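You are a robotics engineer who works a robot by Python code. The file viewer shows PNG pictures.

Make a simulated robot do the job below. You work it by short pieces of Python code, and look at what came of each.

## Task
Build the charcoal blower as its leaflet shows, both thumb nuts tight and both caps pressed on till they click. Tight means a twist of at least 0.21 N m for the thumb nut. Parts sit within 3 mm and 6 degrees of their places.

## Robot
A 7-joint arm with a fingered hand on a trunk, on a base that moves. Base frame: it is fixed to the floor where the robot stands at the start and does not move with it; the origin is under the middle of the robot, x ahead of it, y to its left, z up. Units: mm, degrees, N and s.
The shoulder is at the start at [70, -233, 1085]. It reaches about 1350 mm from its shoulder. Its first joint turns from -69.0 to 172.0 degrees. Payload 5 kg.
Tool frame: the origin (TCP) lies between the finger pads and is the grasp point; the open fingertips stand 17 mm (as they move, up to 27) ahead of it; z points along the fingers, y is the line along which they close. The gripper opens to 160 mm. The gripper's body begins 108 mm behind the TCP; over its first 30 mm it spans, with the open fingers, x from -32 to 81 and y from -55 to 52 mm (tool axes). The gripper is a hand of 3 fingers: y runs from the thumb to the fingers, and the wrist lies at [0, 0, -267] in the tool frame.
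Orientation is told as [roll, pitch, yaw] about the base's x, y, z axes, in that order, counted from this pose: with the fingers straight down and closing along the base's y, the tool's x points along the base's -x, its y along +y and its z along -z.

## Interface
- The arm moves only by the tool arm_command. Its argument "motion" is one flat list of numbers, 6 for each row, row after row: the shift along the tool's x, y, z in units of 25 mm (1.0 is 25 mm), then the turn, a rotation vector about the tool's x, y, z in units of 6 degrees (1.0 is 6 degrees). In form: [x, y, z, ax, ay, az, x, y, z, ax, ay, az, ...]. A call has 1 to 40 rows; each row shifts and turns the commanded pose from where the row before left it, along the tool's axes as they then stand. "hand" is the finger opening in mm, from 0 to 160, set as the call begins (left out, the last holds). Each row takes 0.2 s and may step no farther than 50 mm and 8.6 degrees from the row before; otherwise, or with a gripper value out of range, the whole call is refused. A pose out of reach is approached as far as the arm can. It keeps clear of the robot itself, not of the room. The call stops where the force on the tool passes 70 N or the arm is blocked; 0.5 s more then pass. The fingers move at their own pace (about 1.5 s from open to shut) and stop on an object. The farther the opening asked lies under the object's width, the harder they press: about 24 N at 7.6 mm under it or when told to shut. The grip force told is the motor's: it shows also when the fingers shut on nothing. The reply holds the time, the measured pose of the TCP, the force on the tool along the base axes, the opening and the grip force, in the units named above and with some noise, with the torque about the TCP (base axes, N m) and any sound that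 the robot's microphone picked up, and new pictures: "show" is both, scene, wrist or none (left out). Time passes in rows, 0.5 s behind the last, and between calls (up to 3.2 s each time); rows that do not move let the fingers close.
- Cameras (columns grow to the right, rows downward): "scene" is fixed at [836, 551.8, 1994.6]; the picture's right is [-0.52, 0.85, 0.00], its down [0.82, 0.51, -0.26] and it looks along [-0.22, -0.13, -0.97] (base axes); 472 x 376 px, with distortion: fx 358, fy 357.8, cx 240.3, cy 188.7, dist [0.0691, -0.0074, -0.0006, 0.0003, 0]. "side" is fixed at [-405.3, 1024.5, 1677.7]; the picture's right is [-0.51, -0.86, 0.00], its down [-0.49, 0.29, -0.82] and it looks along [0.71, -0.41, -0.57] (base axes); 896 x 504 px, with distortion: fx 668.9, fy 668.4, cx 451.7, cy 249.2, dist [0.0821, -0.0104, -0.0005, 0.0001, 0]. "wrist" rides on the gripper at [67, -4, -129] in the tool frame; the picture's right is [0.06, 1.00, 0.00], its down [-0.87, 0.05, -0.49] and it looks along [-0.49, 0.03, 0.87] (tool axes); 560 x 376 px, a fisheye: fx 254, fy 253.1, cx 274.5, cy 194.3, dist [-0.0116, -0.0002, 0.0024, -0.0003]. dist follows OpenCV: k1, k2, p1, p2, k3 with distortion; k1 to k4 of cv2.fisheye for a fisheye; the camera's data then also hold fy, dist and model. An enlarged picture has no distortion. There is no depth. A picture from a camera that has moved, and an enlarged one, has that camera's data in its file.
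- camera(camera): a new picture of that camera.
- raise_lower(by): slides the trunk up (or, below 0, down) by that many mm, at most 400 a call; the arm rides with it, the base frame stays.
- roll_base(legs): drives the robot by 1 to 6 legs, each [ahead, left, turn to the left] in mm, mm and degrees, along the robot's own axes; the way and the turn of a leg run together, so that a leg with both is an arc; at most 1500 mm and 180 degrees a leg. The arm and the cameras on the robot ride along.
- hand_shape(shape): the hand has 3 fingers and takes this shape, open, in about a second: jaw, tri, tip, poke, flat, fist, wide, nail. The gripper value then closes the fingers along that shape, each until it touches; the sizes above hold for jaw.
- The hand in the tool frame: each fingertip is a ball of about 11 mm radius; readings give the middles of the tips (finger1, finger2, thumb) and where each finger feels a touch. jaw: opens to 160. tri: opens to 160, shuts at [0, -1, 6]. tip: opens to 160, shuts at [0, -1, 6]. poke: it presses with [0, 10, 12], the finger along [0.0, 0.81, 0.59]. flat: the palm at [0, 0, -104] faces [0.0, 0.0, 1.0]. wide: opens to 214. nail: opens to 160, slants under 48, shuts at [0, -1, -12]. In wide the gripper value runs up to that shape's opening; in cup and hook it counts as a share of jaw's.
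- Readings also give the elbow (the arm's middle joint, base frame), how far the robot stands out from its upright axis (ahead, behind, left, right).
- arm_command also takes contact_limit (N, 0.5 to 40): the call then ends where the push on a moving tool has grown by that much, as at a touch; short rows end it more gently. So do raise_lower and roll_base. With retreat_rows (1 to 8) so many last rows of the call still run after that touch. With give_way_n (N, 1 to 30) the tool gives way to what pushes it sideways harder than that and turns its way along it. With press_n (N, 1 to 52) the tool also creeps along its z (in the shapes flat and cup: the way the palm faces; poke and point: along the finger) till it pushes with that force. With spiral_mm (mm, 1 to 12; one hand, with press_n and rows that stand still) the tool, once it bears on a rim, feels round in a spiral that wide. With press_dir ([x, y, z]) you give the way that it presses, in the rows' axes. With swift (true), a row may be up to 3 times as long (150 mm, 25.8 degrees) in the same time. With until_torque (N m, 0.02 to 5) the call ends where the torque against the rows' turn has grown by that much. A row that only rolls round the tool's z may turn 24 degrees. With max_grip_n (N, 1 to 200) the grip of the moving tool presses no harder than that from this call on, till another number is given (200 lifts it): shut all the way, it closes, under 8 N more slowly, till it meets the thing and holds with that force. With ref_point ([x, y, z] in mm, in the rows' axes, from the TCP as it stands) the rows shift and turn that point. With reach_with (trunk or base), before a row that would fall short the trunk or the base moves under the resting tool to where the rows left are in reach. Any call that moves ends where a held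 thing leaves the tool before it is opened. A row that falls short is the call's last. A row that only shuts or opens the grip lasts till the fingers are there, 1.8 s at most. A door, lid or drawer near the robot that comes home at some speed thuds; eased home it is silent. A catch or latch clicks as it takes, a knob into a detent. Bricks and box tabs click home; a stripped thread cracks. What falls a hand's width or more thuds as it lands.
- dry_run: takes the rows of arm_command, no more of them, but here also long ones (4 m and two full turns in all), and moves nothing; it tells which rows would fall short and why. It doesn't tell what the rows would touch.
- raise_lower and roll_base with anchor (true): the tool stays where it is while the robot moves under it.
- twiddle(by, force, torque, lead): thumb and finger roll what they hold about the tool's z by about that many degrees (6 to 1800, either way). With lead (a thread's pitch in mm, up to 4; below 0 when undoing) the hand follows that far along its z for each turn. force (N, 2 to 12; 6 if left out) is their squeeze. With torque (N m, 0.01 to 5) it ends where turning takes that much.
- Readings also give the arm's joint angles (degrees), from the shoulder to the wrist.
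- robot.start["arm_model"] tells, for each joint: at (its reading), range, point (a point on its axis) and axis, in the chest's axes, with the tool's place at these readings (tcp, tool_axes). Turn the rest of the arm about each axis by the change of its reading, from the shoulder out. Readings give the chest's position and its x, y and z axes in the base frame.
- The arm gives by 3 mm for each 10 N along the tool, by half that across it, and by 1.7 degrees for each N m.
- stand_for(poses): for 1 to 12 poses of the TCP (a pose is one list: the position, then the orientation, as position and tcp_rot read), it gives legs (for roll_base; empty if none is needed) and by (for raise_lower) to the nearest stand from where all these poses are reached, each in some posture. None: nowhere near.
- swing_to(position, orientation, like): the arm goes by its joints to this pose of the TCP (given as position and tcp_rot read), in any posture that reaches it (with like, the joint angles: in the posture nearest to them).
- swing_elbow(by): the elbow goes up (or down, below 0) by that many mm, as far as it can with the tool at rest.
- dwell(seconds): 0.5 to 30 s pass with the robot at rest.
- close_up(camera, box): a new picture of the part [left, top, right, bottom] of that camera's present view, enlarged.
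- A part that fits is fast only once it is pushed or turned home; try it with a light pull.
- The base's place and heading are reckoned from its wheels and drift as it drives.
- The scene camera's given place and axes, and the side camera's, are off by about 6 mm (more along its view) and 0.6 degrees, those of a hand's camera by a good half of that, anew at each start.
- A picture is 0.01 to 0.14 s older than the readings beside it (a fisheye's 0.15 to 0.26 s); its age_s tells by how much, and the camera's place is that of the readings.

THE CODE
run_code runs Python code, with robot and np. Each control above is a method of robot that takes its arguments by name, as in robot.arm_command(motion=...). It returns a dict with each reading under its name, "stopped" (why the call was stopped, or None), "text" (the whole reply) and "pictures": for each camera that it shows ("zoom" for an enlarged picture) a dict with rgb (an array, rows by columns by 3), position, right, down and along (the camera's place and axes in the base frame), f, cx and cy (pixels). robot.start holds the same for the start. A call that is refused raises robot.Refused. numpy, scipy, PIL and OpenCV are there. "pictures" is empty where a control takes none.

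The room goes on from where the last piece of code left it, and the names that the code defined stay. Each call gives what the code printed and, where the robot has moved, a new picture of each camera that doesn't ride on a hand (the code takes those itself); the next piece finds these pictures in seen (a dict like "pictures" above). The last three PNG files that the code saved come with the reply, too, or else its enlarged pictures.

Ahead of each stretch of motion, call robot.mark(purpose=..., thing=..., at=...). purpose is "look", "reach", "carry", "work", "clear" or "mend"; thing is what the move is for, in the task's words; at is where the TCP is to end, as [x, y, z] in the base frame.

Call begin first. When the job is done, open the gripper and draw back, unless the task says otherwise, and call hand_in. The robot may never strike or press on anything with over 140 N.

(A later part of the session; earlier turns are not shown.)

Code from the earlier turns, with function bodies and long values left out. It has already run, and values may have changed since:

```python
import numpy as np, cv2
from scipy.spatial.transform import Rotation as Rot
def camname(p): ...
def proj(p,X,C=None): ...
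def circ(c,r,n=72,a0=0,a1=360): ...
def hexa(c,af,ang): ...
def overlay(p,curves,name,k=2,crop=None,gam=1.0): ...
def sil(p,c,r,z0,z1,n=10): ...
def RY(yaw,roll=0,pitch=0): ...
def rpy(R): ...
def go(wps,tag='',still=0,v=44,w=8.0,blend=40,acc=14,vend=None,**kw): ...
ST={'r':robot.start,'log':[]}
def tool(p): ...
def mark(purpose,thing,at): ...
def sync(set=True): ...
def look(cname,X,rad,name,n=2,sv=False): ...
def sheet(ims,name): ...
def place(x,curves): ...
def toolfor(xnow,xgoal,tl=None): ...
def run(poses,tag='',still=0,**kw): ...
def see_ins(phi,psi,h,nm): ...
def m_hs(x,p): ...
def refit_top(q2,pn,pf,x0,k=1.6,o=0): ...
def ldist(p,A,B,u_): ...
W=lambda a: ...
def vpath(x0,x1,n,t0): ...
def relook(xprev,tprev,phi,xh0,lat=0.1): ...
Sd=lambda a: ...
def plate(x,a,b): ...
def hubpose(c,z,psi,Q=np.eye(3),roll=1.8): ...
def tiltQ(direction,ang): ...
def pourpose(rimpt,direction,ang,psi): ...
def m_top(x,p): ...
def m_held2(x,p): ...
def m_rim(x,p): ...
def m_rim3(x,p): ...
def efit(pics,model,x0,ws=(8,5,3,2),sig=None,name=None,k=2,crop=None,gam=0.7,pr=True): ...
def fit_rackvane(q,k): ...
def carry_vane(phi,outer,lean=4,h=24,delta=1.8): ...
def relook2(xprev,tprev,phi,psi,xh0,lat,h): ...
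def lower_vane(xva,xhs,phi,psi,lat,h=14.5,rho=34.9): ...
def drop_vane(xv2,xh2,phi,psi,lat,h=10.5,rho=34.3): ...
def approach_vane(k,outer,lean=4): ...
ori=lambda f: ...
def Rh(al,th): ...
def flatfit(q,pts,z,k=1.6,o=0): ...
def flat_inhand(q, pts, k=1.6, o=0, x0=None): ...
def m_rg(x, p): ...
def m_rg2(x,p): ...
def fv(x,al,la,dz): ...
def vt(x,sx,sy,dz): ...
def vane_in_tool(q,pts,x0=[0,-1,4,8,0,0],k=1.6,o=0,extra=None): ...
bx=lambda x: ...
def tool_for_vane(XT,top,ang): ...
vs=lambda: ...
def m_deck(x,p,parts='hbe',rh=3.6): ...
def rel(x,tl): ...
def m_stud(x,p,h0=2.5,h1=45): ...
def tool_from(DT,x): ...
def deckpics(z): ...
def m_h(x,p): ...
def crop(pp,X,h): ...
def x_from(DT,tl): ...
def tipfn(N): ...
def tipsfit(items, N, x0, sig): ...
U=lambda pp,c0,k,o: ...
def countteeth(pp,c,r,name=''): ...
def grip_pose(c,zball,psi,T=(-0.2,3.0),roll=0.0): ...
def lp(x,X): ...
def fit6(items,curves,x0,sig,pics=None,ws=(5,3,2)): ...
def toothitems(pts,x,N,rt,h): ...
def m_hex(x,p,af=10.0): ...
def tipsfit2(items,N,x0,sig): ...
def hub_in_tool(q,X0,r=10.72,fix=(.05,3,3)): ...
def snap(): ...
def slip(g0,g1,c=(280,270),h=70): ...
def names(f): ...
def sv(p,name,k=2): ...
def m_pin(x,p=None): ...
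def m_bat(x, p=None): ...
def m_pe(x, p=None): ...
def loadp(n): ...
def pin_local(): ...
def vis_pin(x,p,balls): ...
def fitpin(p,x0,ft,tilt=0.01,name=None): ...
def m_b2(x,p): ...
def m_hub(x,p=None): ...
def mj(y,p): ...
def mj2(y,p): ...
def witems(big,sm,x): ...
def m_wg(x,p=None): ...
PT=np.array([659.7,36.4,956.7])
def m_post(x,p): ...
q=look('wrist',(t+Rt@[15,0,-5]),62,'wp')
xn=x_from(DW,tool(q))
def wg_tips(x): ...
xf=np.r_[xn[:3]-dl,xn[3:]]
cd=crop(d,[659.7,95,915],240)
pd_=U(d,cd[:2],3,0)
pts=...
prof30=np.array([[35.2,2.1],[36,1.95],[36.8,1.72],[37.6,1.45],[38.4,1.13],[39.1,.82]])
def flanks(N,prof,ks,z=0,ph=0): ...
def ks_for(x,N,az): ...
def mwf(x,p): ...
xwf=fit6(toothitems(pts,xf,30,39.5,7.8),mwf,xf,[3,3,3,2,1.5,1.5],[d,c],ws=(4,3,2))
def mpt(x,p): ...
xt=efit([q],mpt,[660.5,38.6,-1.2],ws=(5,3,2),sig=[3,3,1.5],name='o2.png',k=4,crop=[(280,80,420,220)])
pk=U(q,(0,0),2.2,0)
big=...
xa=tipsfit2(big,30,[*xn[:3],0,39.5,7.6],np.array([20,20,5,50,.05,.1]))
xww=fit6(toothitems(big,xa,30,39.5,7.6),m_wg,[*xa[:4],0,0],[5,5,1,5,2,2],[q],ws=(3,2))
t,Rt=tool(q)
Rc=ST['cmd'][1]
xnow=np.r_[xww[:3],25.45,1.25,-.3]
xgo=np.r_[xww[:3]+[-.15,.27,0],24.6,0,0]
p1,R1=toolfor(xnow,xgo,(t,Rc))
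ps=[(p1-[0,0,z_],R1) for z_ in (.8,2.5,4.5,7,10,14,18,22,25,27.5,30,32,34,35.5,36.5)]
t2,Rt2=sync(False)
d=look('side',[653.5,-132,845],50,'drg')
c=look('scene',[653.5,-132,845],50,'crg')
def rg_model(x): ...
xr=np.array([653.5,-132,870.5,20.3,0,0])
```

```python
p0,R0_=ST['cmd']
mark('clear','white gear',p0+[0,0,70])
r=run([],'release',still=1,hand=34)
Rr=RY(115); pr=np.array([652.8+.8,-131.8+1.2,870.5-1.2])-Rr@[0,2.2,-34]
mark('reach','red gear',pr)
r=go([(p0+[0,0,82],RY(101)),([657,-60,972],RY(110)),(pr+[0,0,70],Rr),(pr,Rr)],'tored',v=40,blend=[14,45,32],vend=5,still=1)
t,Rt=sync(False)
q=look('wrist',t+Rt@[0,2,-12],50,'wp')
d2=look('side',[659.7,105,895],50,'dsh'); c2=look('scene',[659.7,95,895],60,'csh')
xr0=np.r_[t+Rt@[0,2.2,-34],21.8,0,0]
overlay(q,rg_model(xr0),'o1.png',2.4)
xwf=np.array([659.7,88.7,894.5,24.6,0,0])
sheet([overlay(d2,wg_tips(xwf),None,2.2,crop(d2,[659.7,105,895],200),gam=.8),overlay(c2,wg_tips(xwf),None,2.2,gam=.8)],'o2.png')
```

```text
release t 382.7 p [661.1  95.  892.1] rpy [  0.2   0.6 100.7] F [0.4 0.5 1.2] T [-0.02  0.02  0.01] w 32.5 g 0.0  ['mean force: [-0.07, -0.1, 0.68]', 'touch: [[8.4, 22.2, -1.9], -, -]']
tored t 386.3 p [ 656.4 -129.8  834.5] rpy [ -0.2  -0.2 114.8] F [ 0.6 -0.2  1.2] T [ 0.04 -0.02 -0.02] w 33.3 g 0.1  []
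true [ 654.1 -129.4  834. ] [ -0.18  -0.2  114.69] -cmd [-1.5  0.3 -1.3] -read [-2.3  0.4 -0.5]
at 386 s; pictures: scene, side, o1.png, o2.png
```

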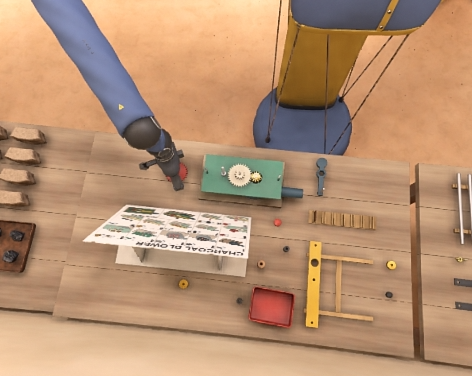

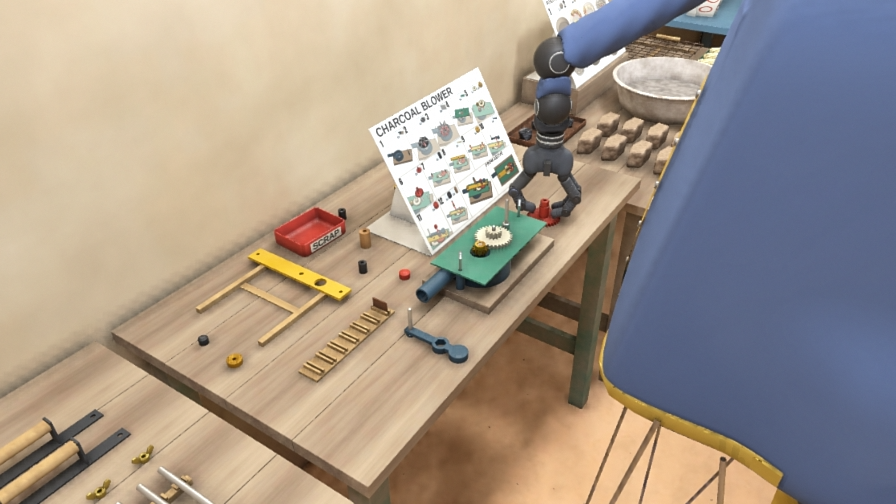

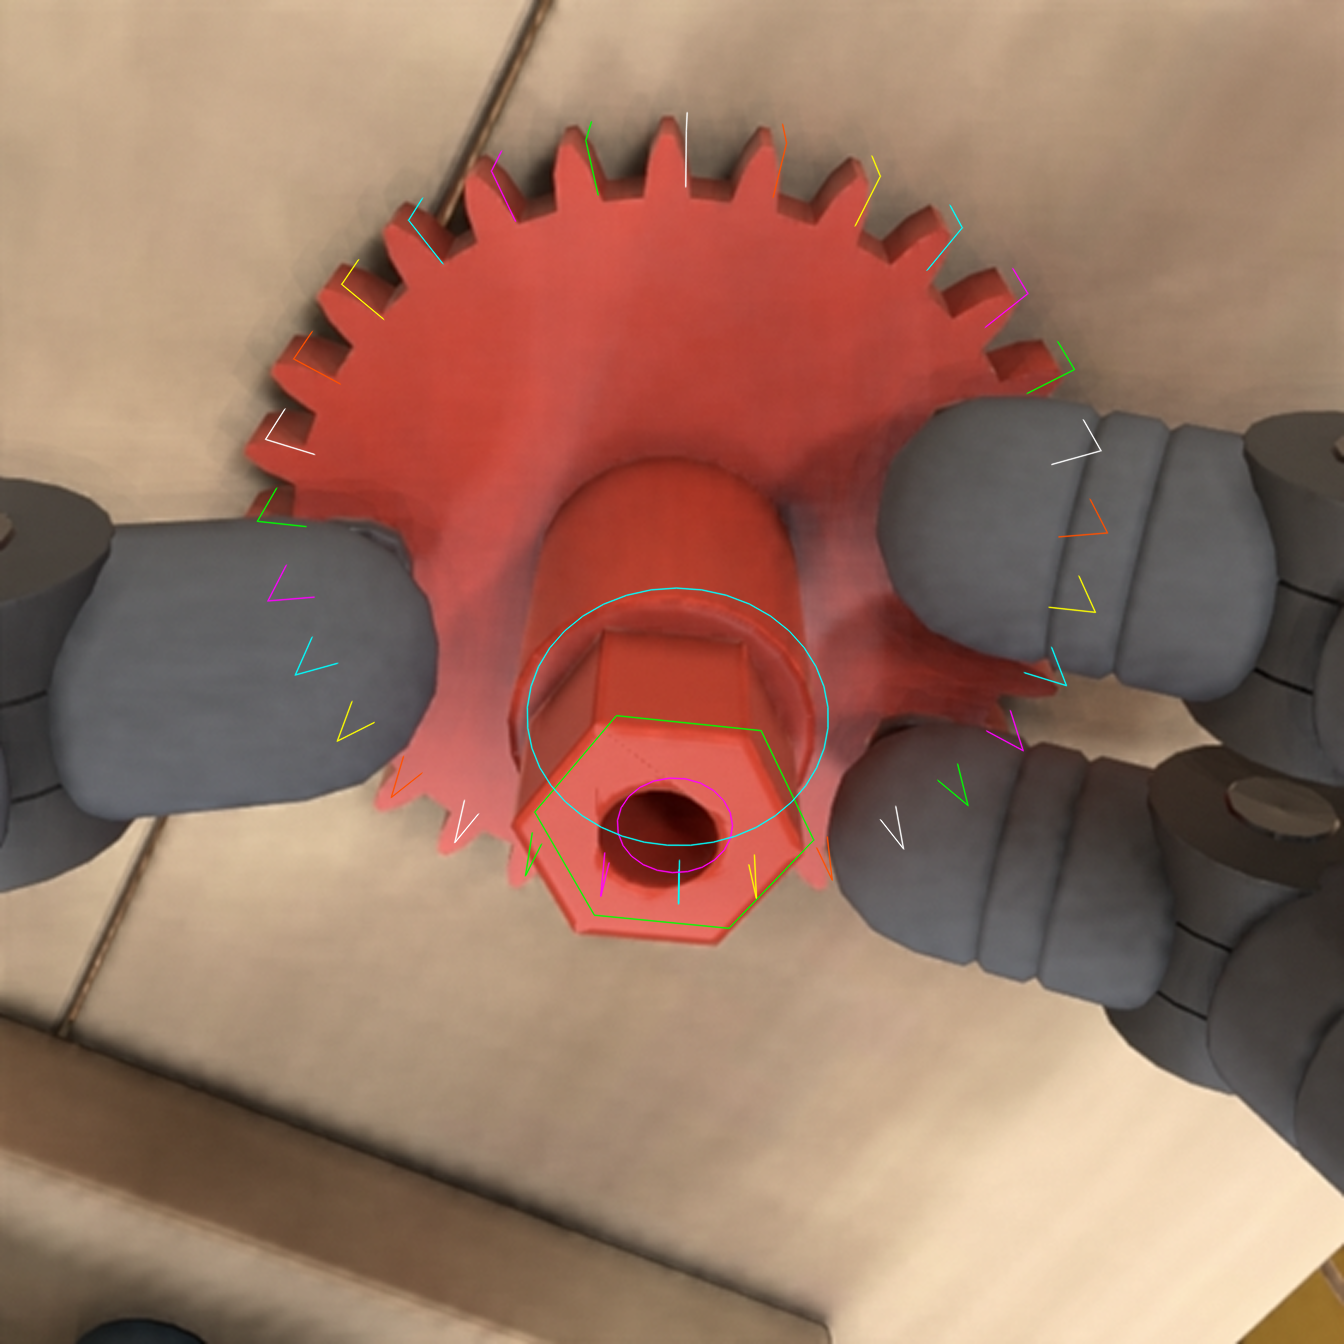

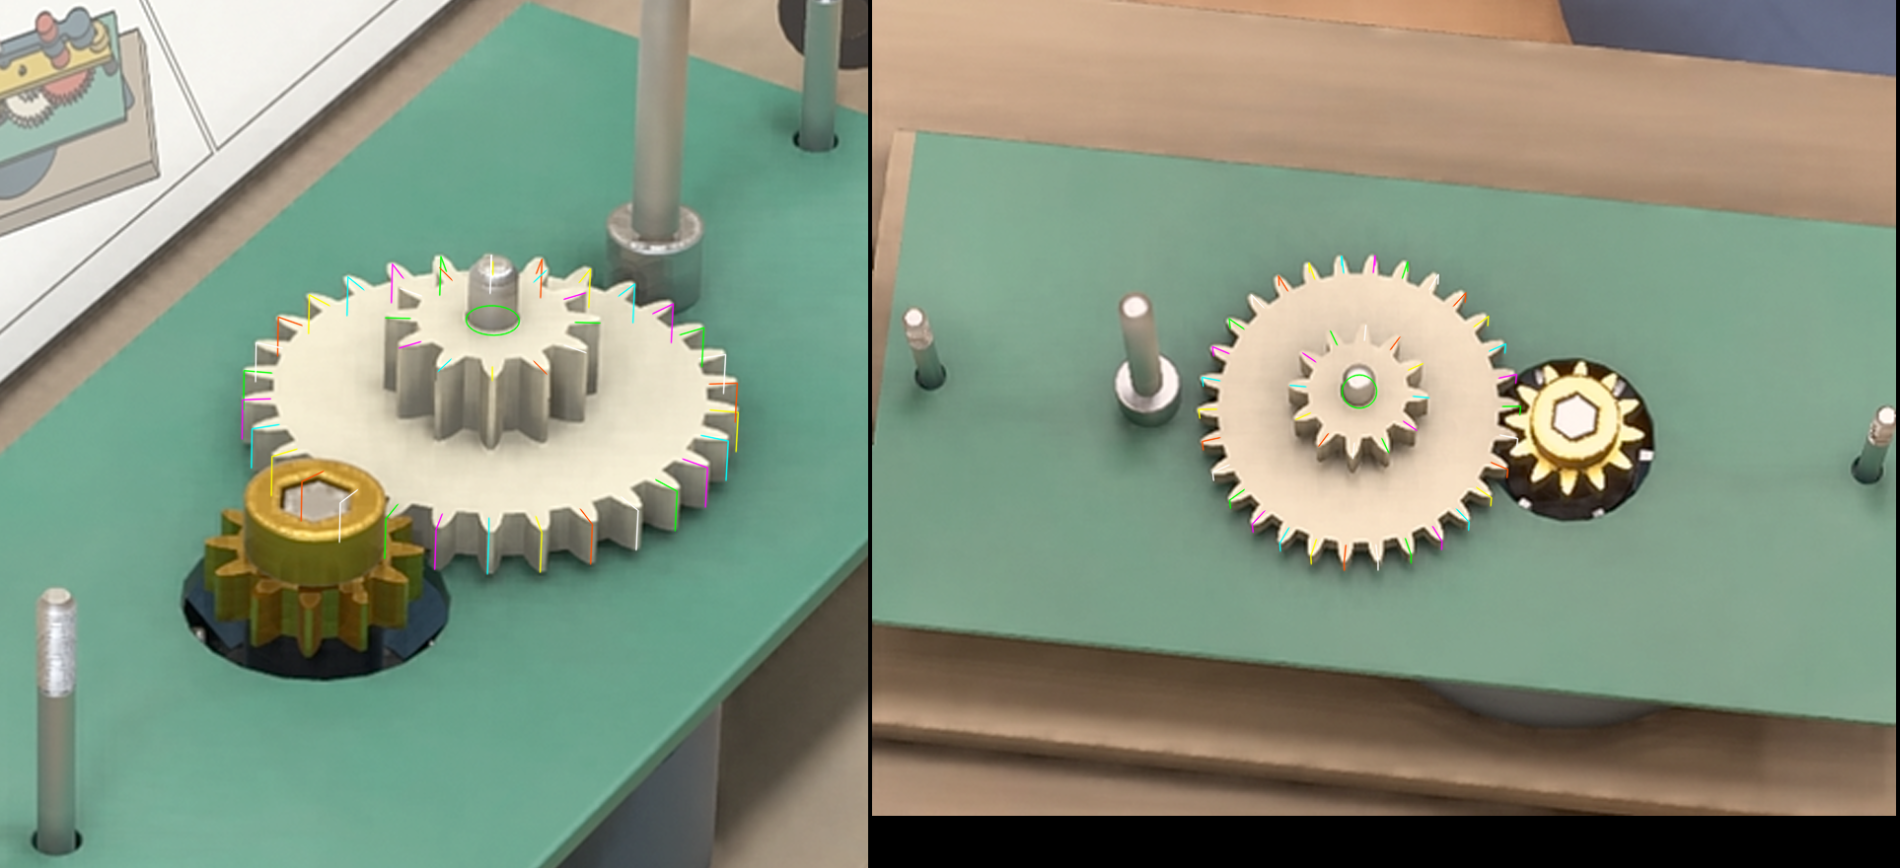

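```python
ST['cmd']=(t,ST['cmd'][1])
r=run([(t+Rt@[-.3,-1.1,0],ST['cmd'][1])],'close',still=4,hand=0,max_grip_n=12)
print(r['fingertips'])
g0,z0=snap()
mark('carry','red gear',[660,36,912])
r=run([(ST['cmd'][0]+[0,0,z_],ST['cmd'][1]) for z_ in(3,9)],'test')
g1,z1=snap(); t,Rt=tool(z1)
c0=proj(z1,t+Rt@[0,2,-28])[0].round().astype(int); print(c0)
print(slip(g0,g1,tuple(c0),60), r['fingertips'])
q=look('wrist',t+Rt@[0,2,-12],50,'wp')
overlay(q,[],'o1.png',2.4,gam=.8);
```

```text
close t 387.8 p [ 654.9 -127.7  834.1] rpy [ -0.2  -0.2 114.8] F [ 1.  -0.5 -0.6] T [-0.01  0.04 -0.01] w 12.5 g 11.8  ['mean force: [-0.03, 0.08, -0.01]', 'touch: [[9.1, 8.1, -4.7], [-9.0, 8.3, -5.0], [0.6, -10.3, -13.6]]']
[[15.1, 15.4, -12.6], [-15.0, 14.9, -12.0], [0.3, -20.0, -14.7]]
test t 388.6 p [ 656.  -126.9  843.5] rpy [ -0.3  -0.2 114.8] F [ 0.8 -0.  -0.7] T [-0.03 -0.03 -0.01] w 10.3 g 11.9  ['touch: [[9.1, 7.7, -7.2], [-9.1, 7.8, -7.2], [1.1, -9.0, -10.5]]']
[266 420]
(35.59, 5.41, 0.97) [[15.6, 15.1, -11.7], [-15.5, 14.9, -11.4], [0.2, -17.9, -13.8]]
at 389 s; pictures: scene, side, o1.png
```

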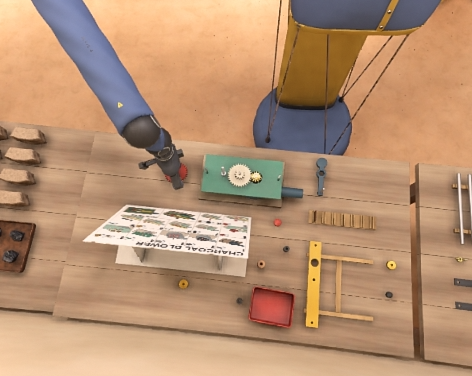

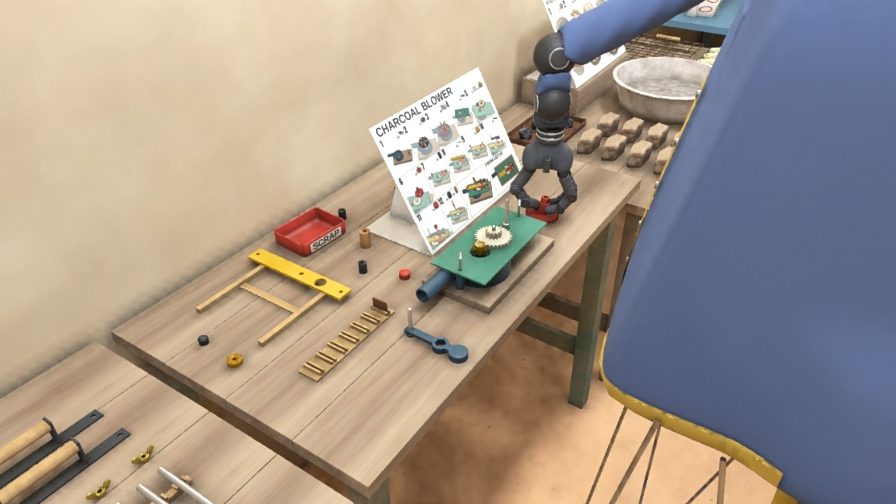

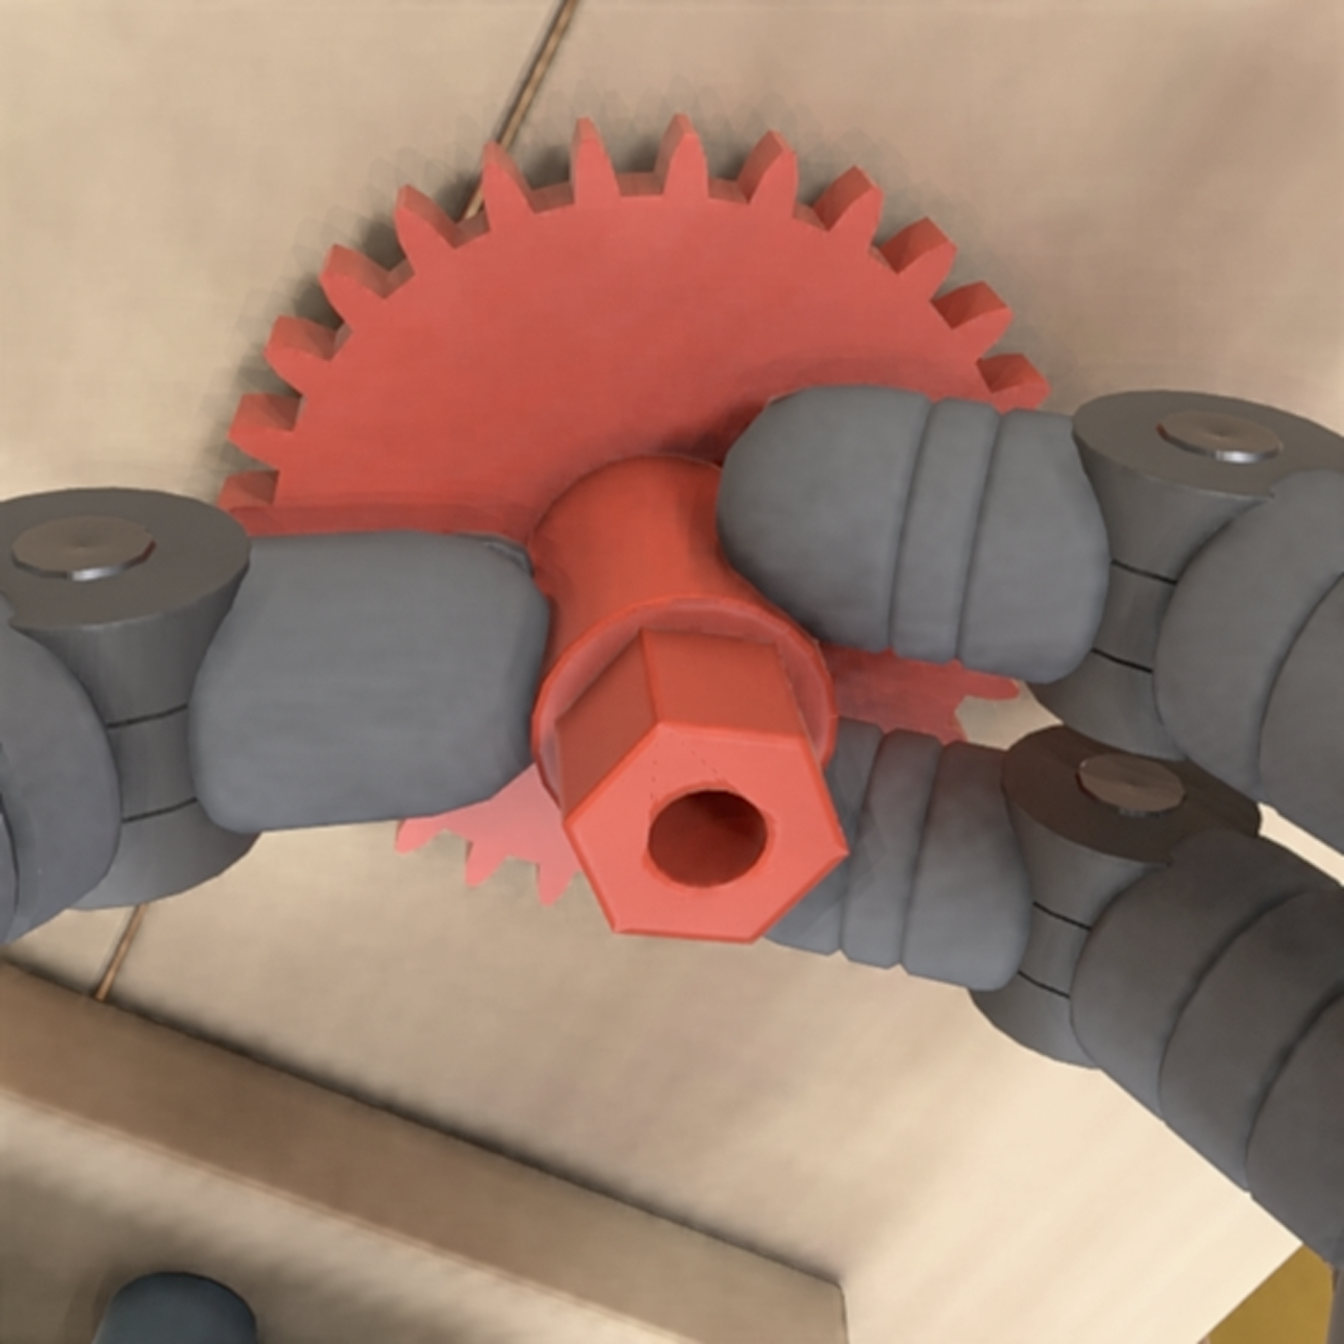

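```python
pk=U(q,(0,0),2.4,0)
def fit_rg(q,tp,hx_,x0,extra=[],pics=None,sig=(5,5,3,5,10,10)):
    x=np.array(x0,float)
    its=[]
    for pp,uv_,lo in hx_:
        H=hexa([0,0,-.4],17.3,0)[:6];e=np.linalg.norm(proj(pp,place(x,[H])[0])-uv_,axis=1);its.append((pp,np.array(uv_),H[e.argmin()]))
    def cur(x,p): return place(x,[circ([0,0,0],4.15,24)]) if camname(p)=='wrist' else []
    for it in range(2):
        its2=list(its)
        for pp,uv_,lo in tp:
            H=circ([0,0,-42-7.8*lo],39.5,31)[:30];e=np.linalg.norm(proj(pp,place(x,[H])[0])-uv_,axis=1);its2.append((pp,np.array(uv_),H[e.argmin()]))
        x=fit6(its2,cur if it and q is not None else None,x,sig,[q],ws=(3,2))
    return x
tp=[pk(*a_) for a_ in [(684,137),(585,140),(782,150),(490,167),(879,190),(401,208),(953,248),(325,275),(1010,315),(266,353),(1048,388),(229,436),(400,851),(473,884),(549,904)]]
hx_=[pk(*a_) for a_ in [(657,724),(806,735),(848,851),(755,944),(614,934),(565,825)]]
xr=fit_rg(q,tp,hx_,np.r_[t+Rt@[-.5,4.6,-34],21.5,-2.5,-5.5])
DR=rel(xr,(t,Rt)); print(DR[0], Rot.from_matrix(DR[1]@np.diag([1,-1,-1])).as_euler('zyx',degrees=True))
overlay(q,rg_model(xr),'o1.png',2.0,gam=.8);
```

```text
fit6 [ 652.36 -131.28  878.24   17.43    2.84   -6.27] [ 1.6  1.3 -1.7  3.3 -2.5 -0.6 -2.1 -2.7  1.8 -3.   1.2 -0.3  2.8 -0.8  1.1 -0.1  3.1  1.3 -1.1 -0.3 -0.7  0.  -1.6  2.5 -0.1 -1.8 -1.4  0.7  0.3 -1.8 -0.4
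 -0.4  0.6 -0.5  0.  -0.3  0.4  1.3 -0.6  1.3 -0.7  1.2]
edges med 0.27
fit6 [ 652.41 -131.31  878.23   17.44    2.89   -6.2 ] [ 1.3  0.9 -1.9  2.9 -2.7 -0.9 -2.2 -2.9  1.6 -3.3  1.  -0.6  2.7 -0.9  1.1 -0.1  3.1  1.3 -1.1 -0.4 -0.8 -0.  -1.6  2.5 -0.2 -1.9 -1.3  0.7  0.2 -1.8 -0.3
 -0.5  0.5 -0.5  0.1 -0.4  0.4  1.4 -0.6  1.4 -0.6  1.3]
[ -0.00852835   4.57553698 -35.51131007] [-82.95201973   0.08020429   6.57219084]
at 389 s; pictures: o1.png
```

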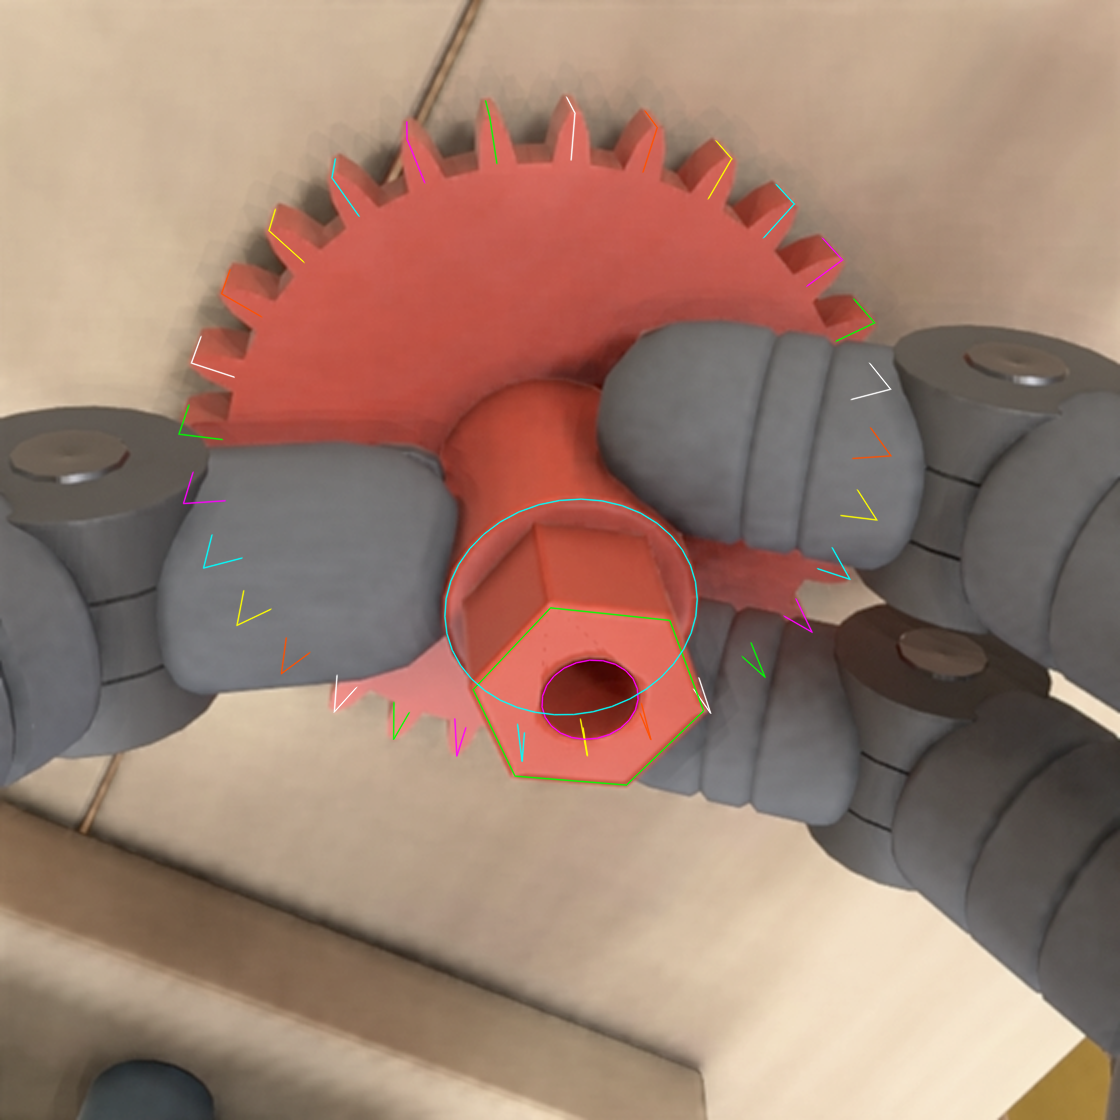

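```python
ST['cmd']=(t,ST['cmd'][1])
xg=np.array([659.7+.6,36.5+2.2,956.7-.5+4.5+49.8,-.3,0,0])
pg,Rg=tool_from(DR,xg); print(pg,rpy(Rg)); e=rpy(Rg)
mark('carry','red gear',pg-[0,0,64])
r=go([(t+[1,14,125],RY(108,e[0]*.7,e[1]*.7)),(pg+[0,-40,18],Rg),(pg+[0,0,12],Rg),(pg,Rg)],'carry',v=36,blend=[45,20,8],acc=9,vend=4,still=1)
print(r['fingertips'])
t,Rt=sync(False)
q=look('wrist',(t+Rt@[4,0,-12]),52,'wp'); d=look('side',[659.7,36,965],60,'dsh'); c=look('scene',[659.7,36,960],60,'csh')
xn=x_from(DR,tool(q)); dl=np.array([.6,2.2,-.5]); xf=np.r_[xn[:3]-dl,xn[3:]]
overlay(q,rg_model(xn),'o1.png',2.2,gam=.8)
cd=crop(d,[659.7,36,965],220)
overlay(d,rg_model(xf),'o2.png',3,cd,gam=.8)
overlay(c,[],'o3.png',3,gam=.8);
```

```text
[660.77280292  38.79782093 974.69838491] [ 6.57219084 -0.08020429 96.74798027]
carry t 391.8 p [660.1  37.7 974.9] rpy [ 6.7 -0.2 96.6] F [ 0.1  0.6 -1. ] T [ 0.01 -0.04 -0.01] w 10.4 g 12.2  ['touch: [[8.8, 6.7, -7.0], [-9.0, 8.1, -6.5], [-0.5, -9.6, -9.9]]']
[[15.1, 14.7, -12.3], [-14.2, 13.8, -11.7], [0.2, -17.9, -13.8]]
true [659.9  38.2 974.5] [ 6.69 -0.16 96.66] -cmd [-0.9 -0.6 -0.2] -read [-0.2  0.5 -0.4]
at 392 s; pictures: scene, side, o1.png, o2.png, o3.png
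```

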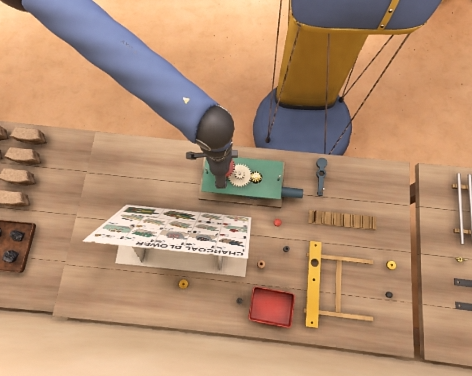

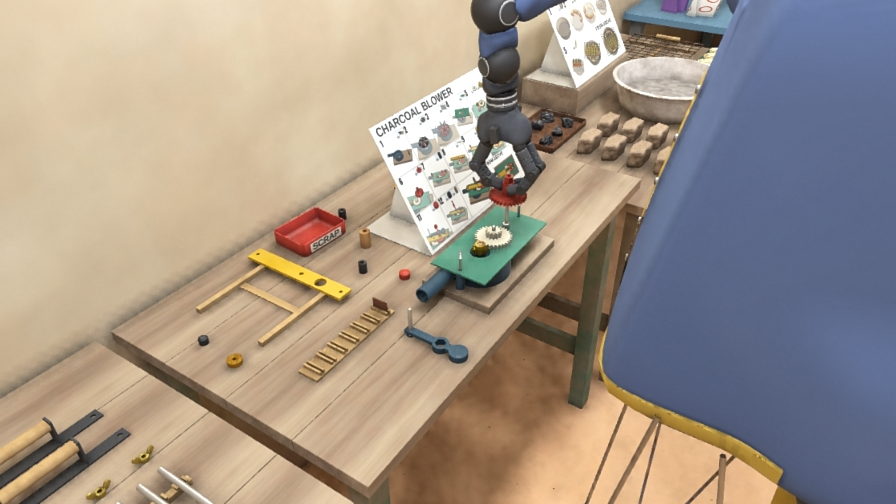

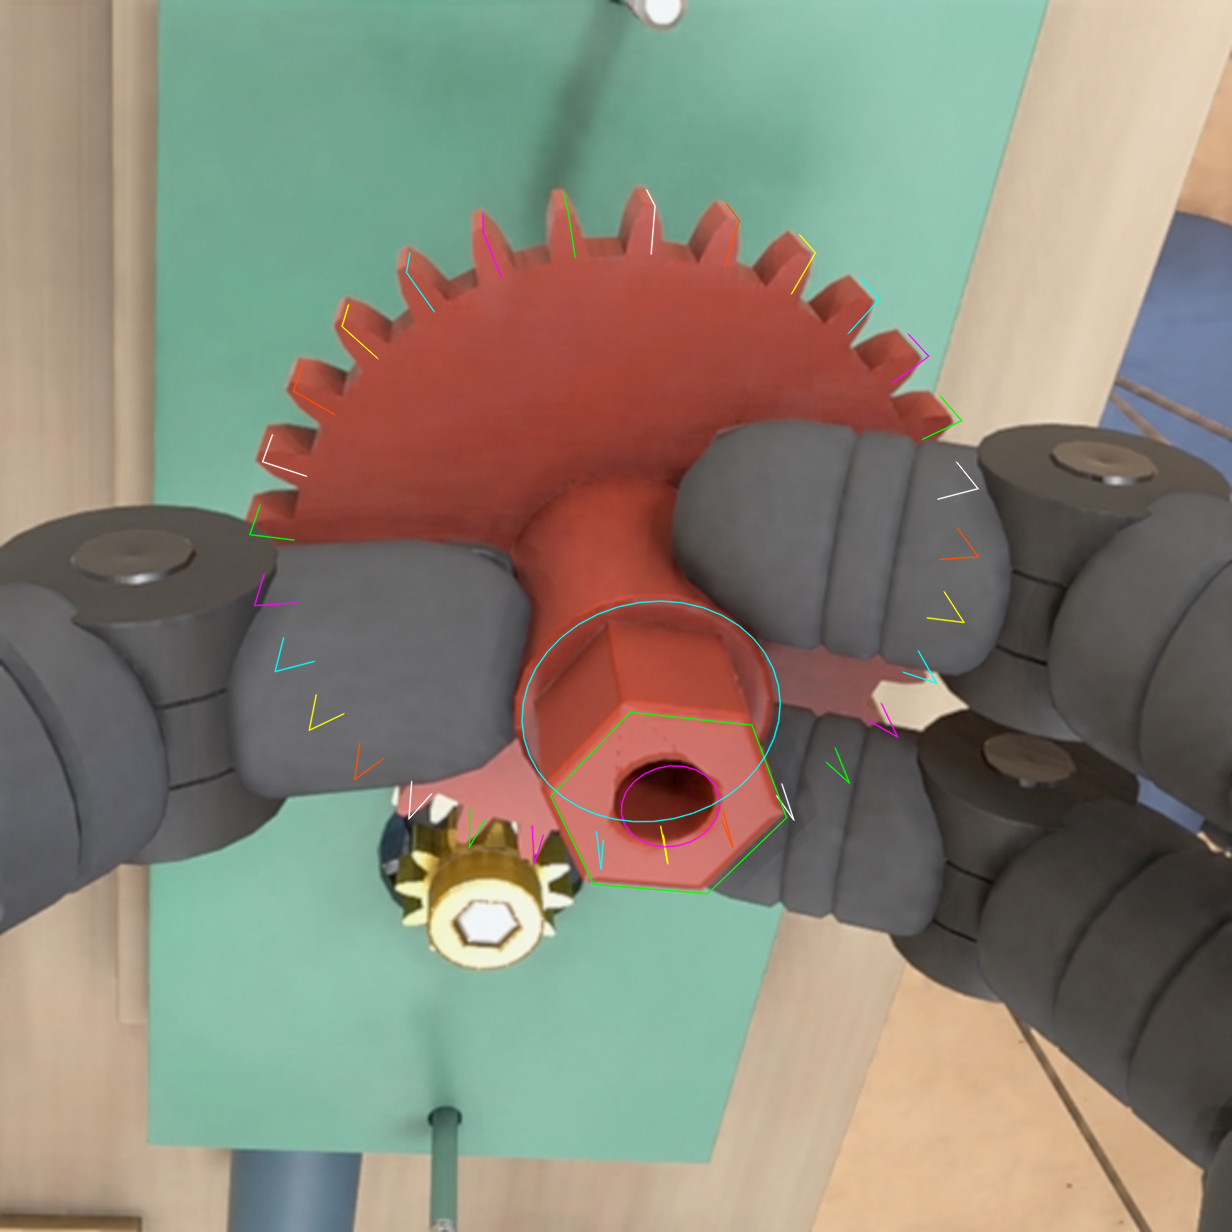

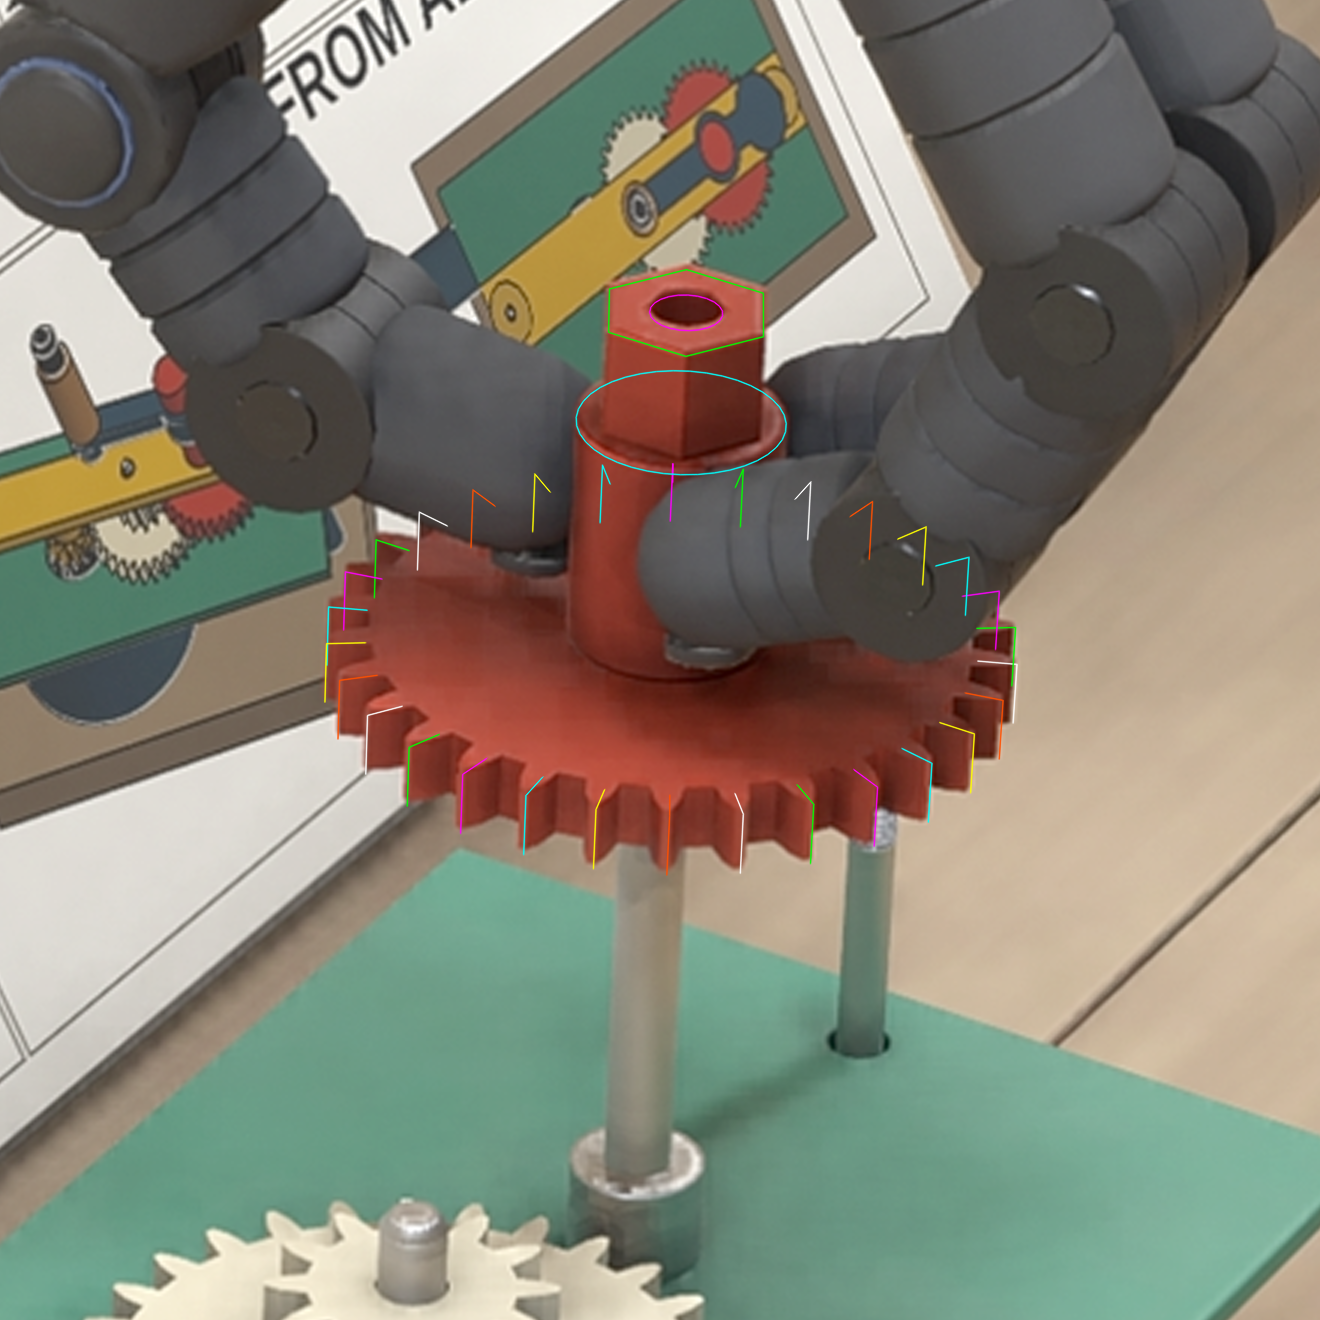

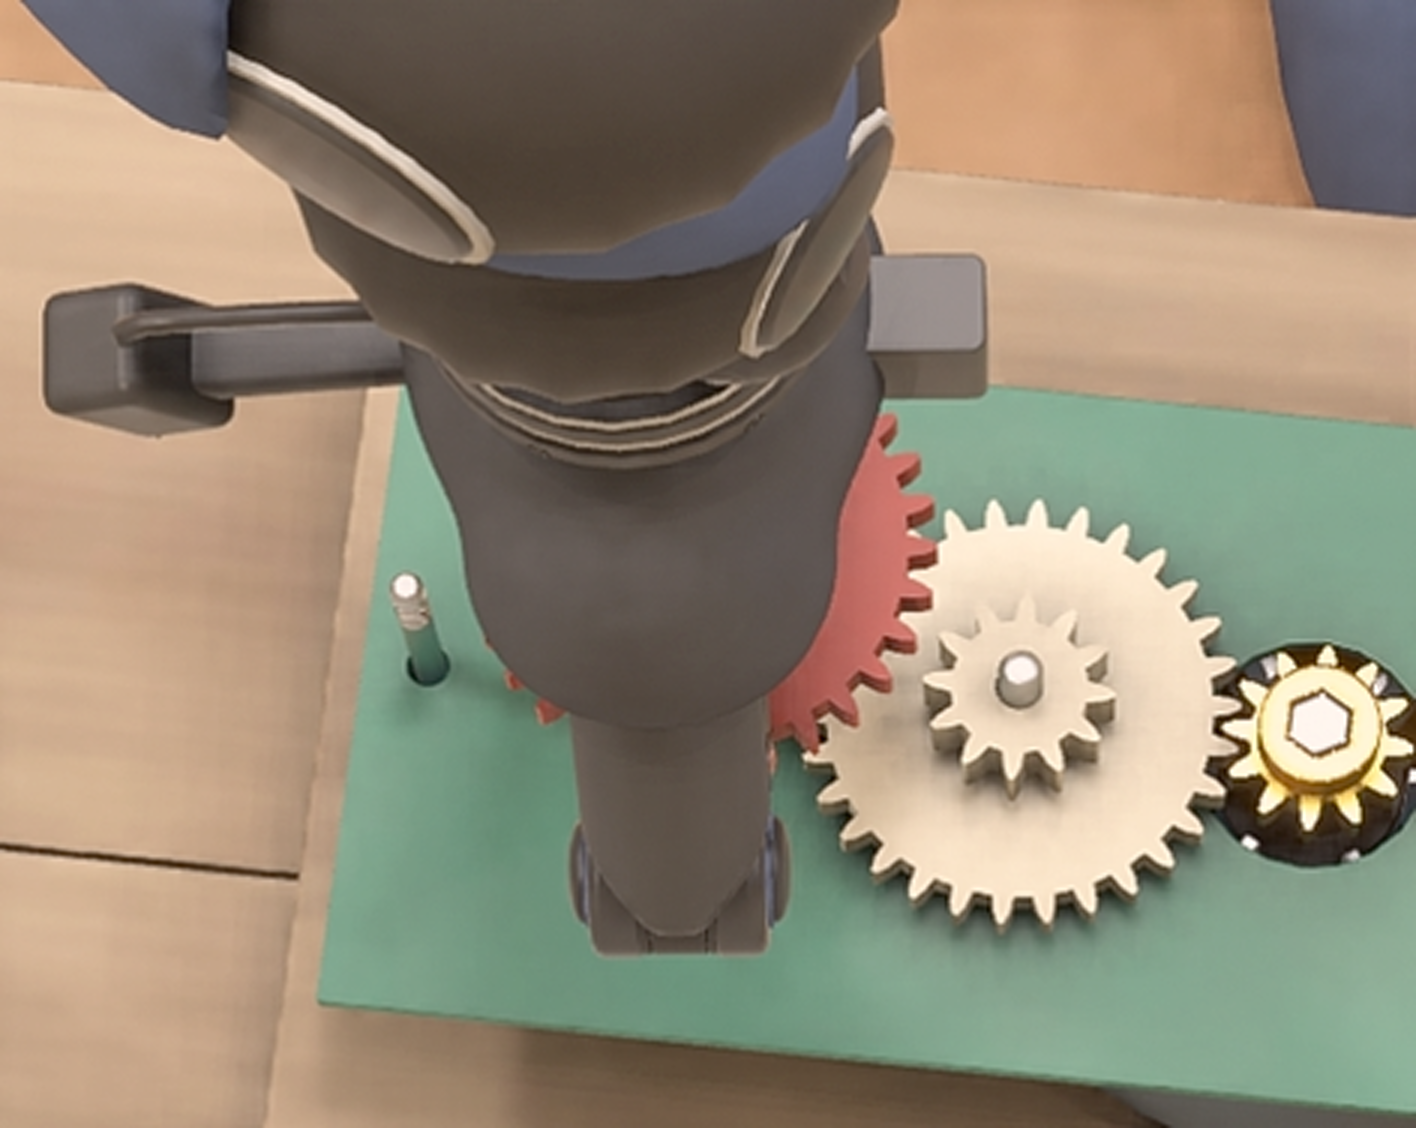

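```python
pd_=U(d,cd[:2],3,0); pc=U(c,(0,0),3,0)
tp=[pd_(*a_,1) for a_ in [(667,868),(595,864),(738,866),(525,850),(809,860),(461,828),(873,843),(407,800),(928,818),(366,768),(969,789),(338,733),(999,755)]]+[pd_(*a_) for a_ in [(669,808),(597,804),(741,808),(526,790),(462,767),(811,800)]]+[pc(*a_) for a_ in [(891,415),(918,456),(933,500),(938,547),(932,596),(915,640),(890,680),(856,714)]]
hx_=[pd_(*a_) for a_ in [(685,354),(607,330),(607,288),(687,265),(765,291),(764,335)]]
xrf=fit_rg(None,tp,hx_,xf,sig=(3,3,3,3,2,2))
bot=place(xrf,[np.array([[0,0,-49.8]])])[0][0]
# the post in the same side picture
xpt=efit([d],lambda x,p: sil(p,[x[0],PT[1]],3.9,900,932,14),[659.7],ws=(4,2))
print('bottom',bot,'post',PT)
sheet([overlay(d,rg_model(xrf)+sil(d,[xpt[0],PT[1]],3.9,900,956,14),None,2.2,cd,gam=.8),overlay(c,rg_model(xrf),None,3,crop(c,xrf[:3]-[0,0,42],150),gam=.8)],'o1.png')
```

```text
fit6 [ 659.34   35.   1010.91   -0.42    0.15    0.07] [ 0.3  0.   0.7 -0.   1.  -0.5 -0.2  1.  -0.7  0.1 -0.2 -0.2 -0.4  0.6 -0.9 -0.3  0.6  0.8 -0.8 -0.4  0.3 -0.7 -0.4 -0.1  0.1 -0.7 -0.1  0.2 -0.2 -0.3 -0.3
  0.2  0.3 -0.4 -0.2  0.1 -0.2 -0.2 -0.   0.8 -0.6 -0.1  0.7  0.2 -0.2 -0.2  0.1  0.6  0.8 -0.5  1.  -0.  -0.1 -0.2 -0.3  0.1 -0.4  0.  -0.4 -0.8  0.  -0.4
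 -0.1  0.  -0.1  0.5]
fit6 [ 659.35   34.99 1010.9    -0.42    0.16    0.08] [ 0.3  0.   0.7 -0.   1.  -0.5 -0.2  1.  -0.7  0.1 -0.2 -0.2 -0.4  0.6 -0.9 -0.3  0.6  0.8 -0.8 -0.4  0.3 -0.7 -0.4 -0.1  0.1 -0.7 -0.1  0.2 -0.2 -0.3 -0.3
  0.2  0.3 -0.4 -0.2  0.1 -0.2 -0.2 -0.   0.8 -0.6 -0.1  0.7  0.2 -0.2 -0.2  0.1  0.6  0.8 -0.5  1.  -0.  -0.1 -0.2 -0.3  0.1 -0.5  0.  -0.4 -0.8  0.  -0.4
 -0.1  0.  -0.1  0.5]
fit [659.77] n 28 med 0.24 inl 1.0
bottom [659.27981299  35.12619093 961.09924038] post [659.7  36.4 956.7]
at 392 s; pictures: o1.png
```

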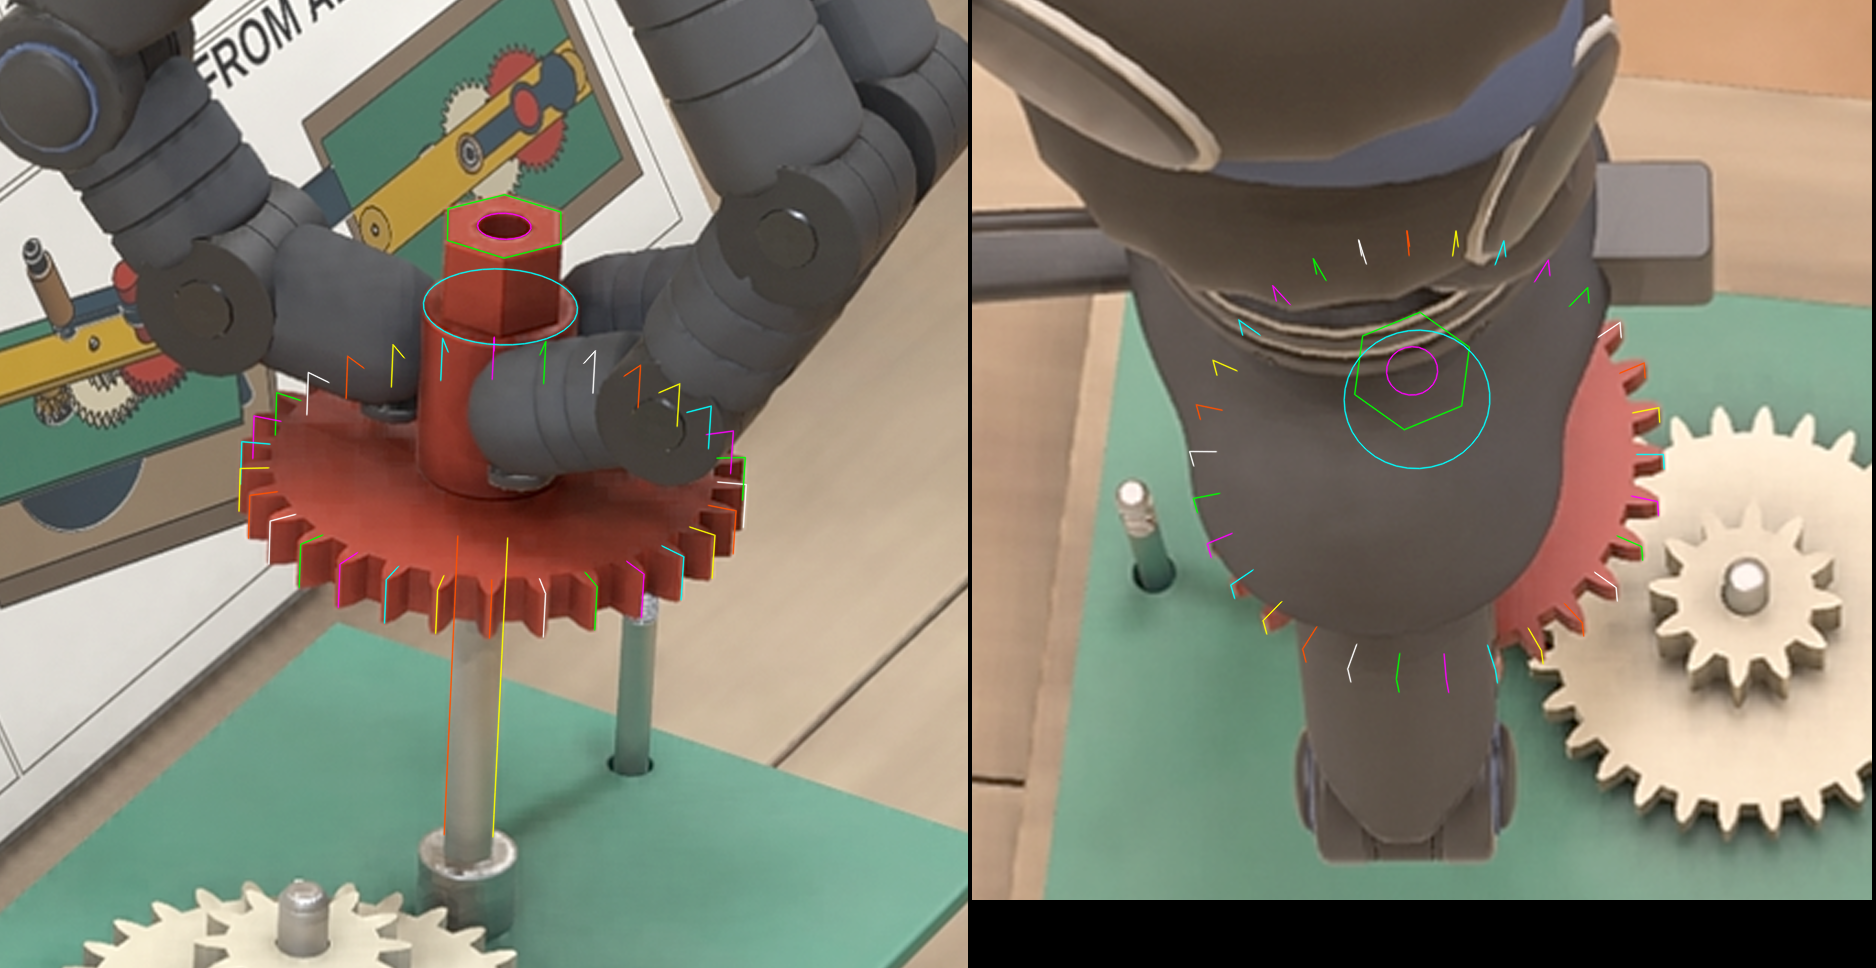

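```python
t,Rt=tool(q); Rc=ST['cmd'][1]; ST['cmd']=(t,Rc)
p1=t+[.45,1.2,0]
mark('work','red gear',p1-[0,0,64])
zs=[1,3,5,7.5,11,15,20,25,30,35,40,45,49,52,55,58,61,63,64.5,66]
r=run([(p1-[0,0,z_],Rc) for z_ in zs],'insert',contact_limit=3.5)
t2,Rt2=sync(False); print('travel',t[2]-t2[2])
d=look('side',[659.7,55,915],55,'dsh'); c=look('scene',[659.7,65,905],60,'csh')
xe=np.array([659.7,36.4,946.8,-.3,0,0])
sheet([overlay(d,rg_model(xe),None,2.2,crop(d,[659.7,55,915],200),gam=.8),overlay(c,[],None,2.2,gam=.8)],'o1.png')
```

```text
insert t 396.3 p [660.5  41.4 910.9] rpy [ 6.7 -0.2 96.6] F [-0.5  0.4  1.7] T [-0.03  0.01  0.  ] w 11.1 g 12.0  ['touch: [[9.9, 8.1, -7.2], [-8.4, 5.9, -7.3], [-0.3, -10.4, -9.8]]']
true [659.5  40.6 910. ] [ 6.71 -0.17 96.68] -cmd [-0.8  1.2  1.5] -read [-1.  -0.8 -0.9]
travel 64.48816935760055
at 396 s; pictures: scene, side, o1.png
```

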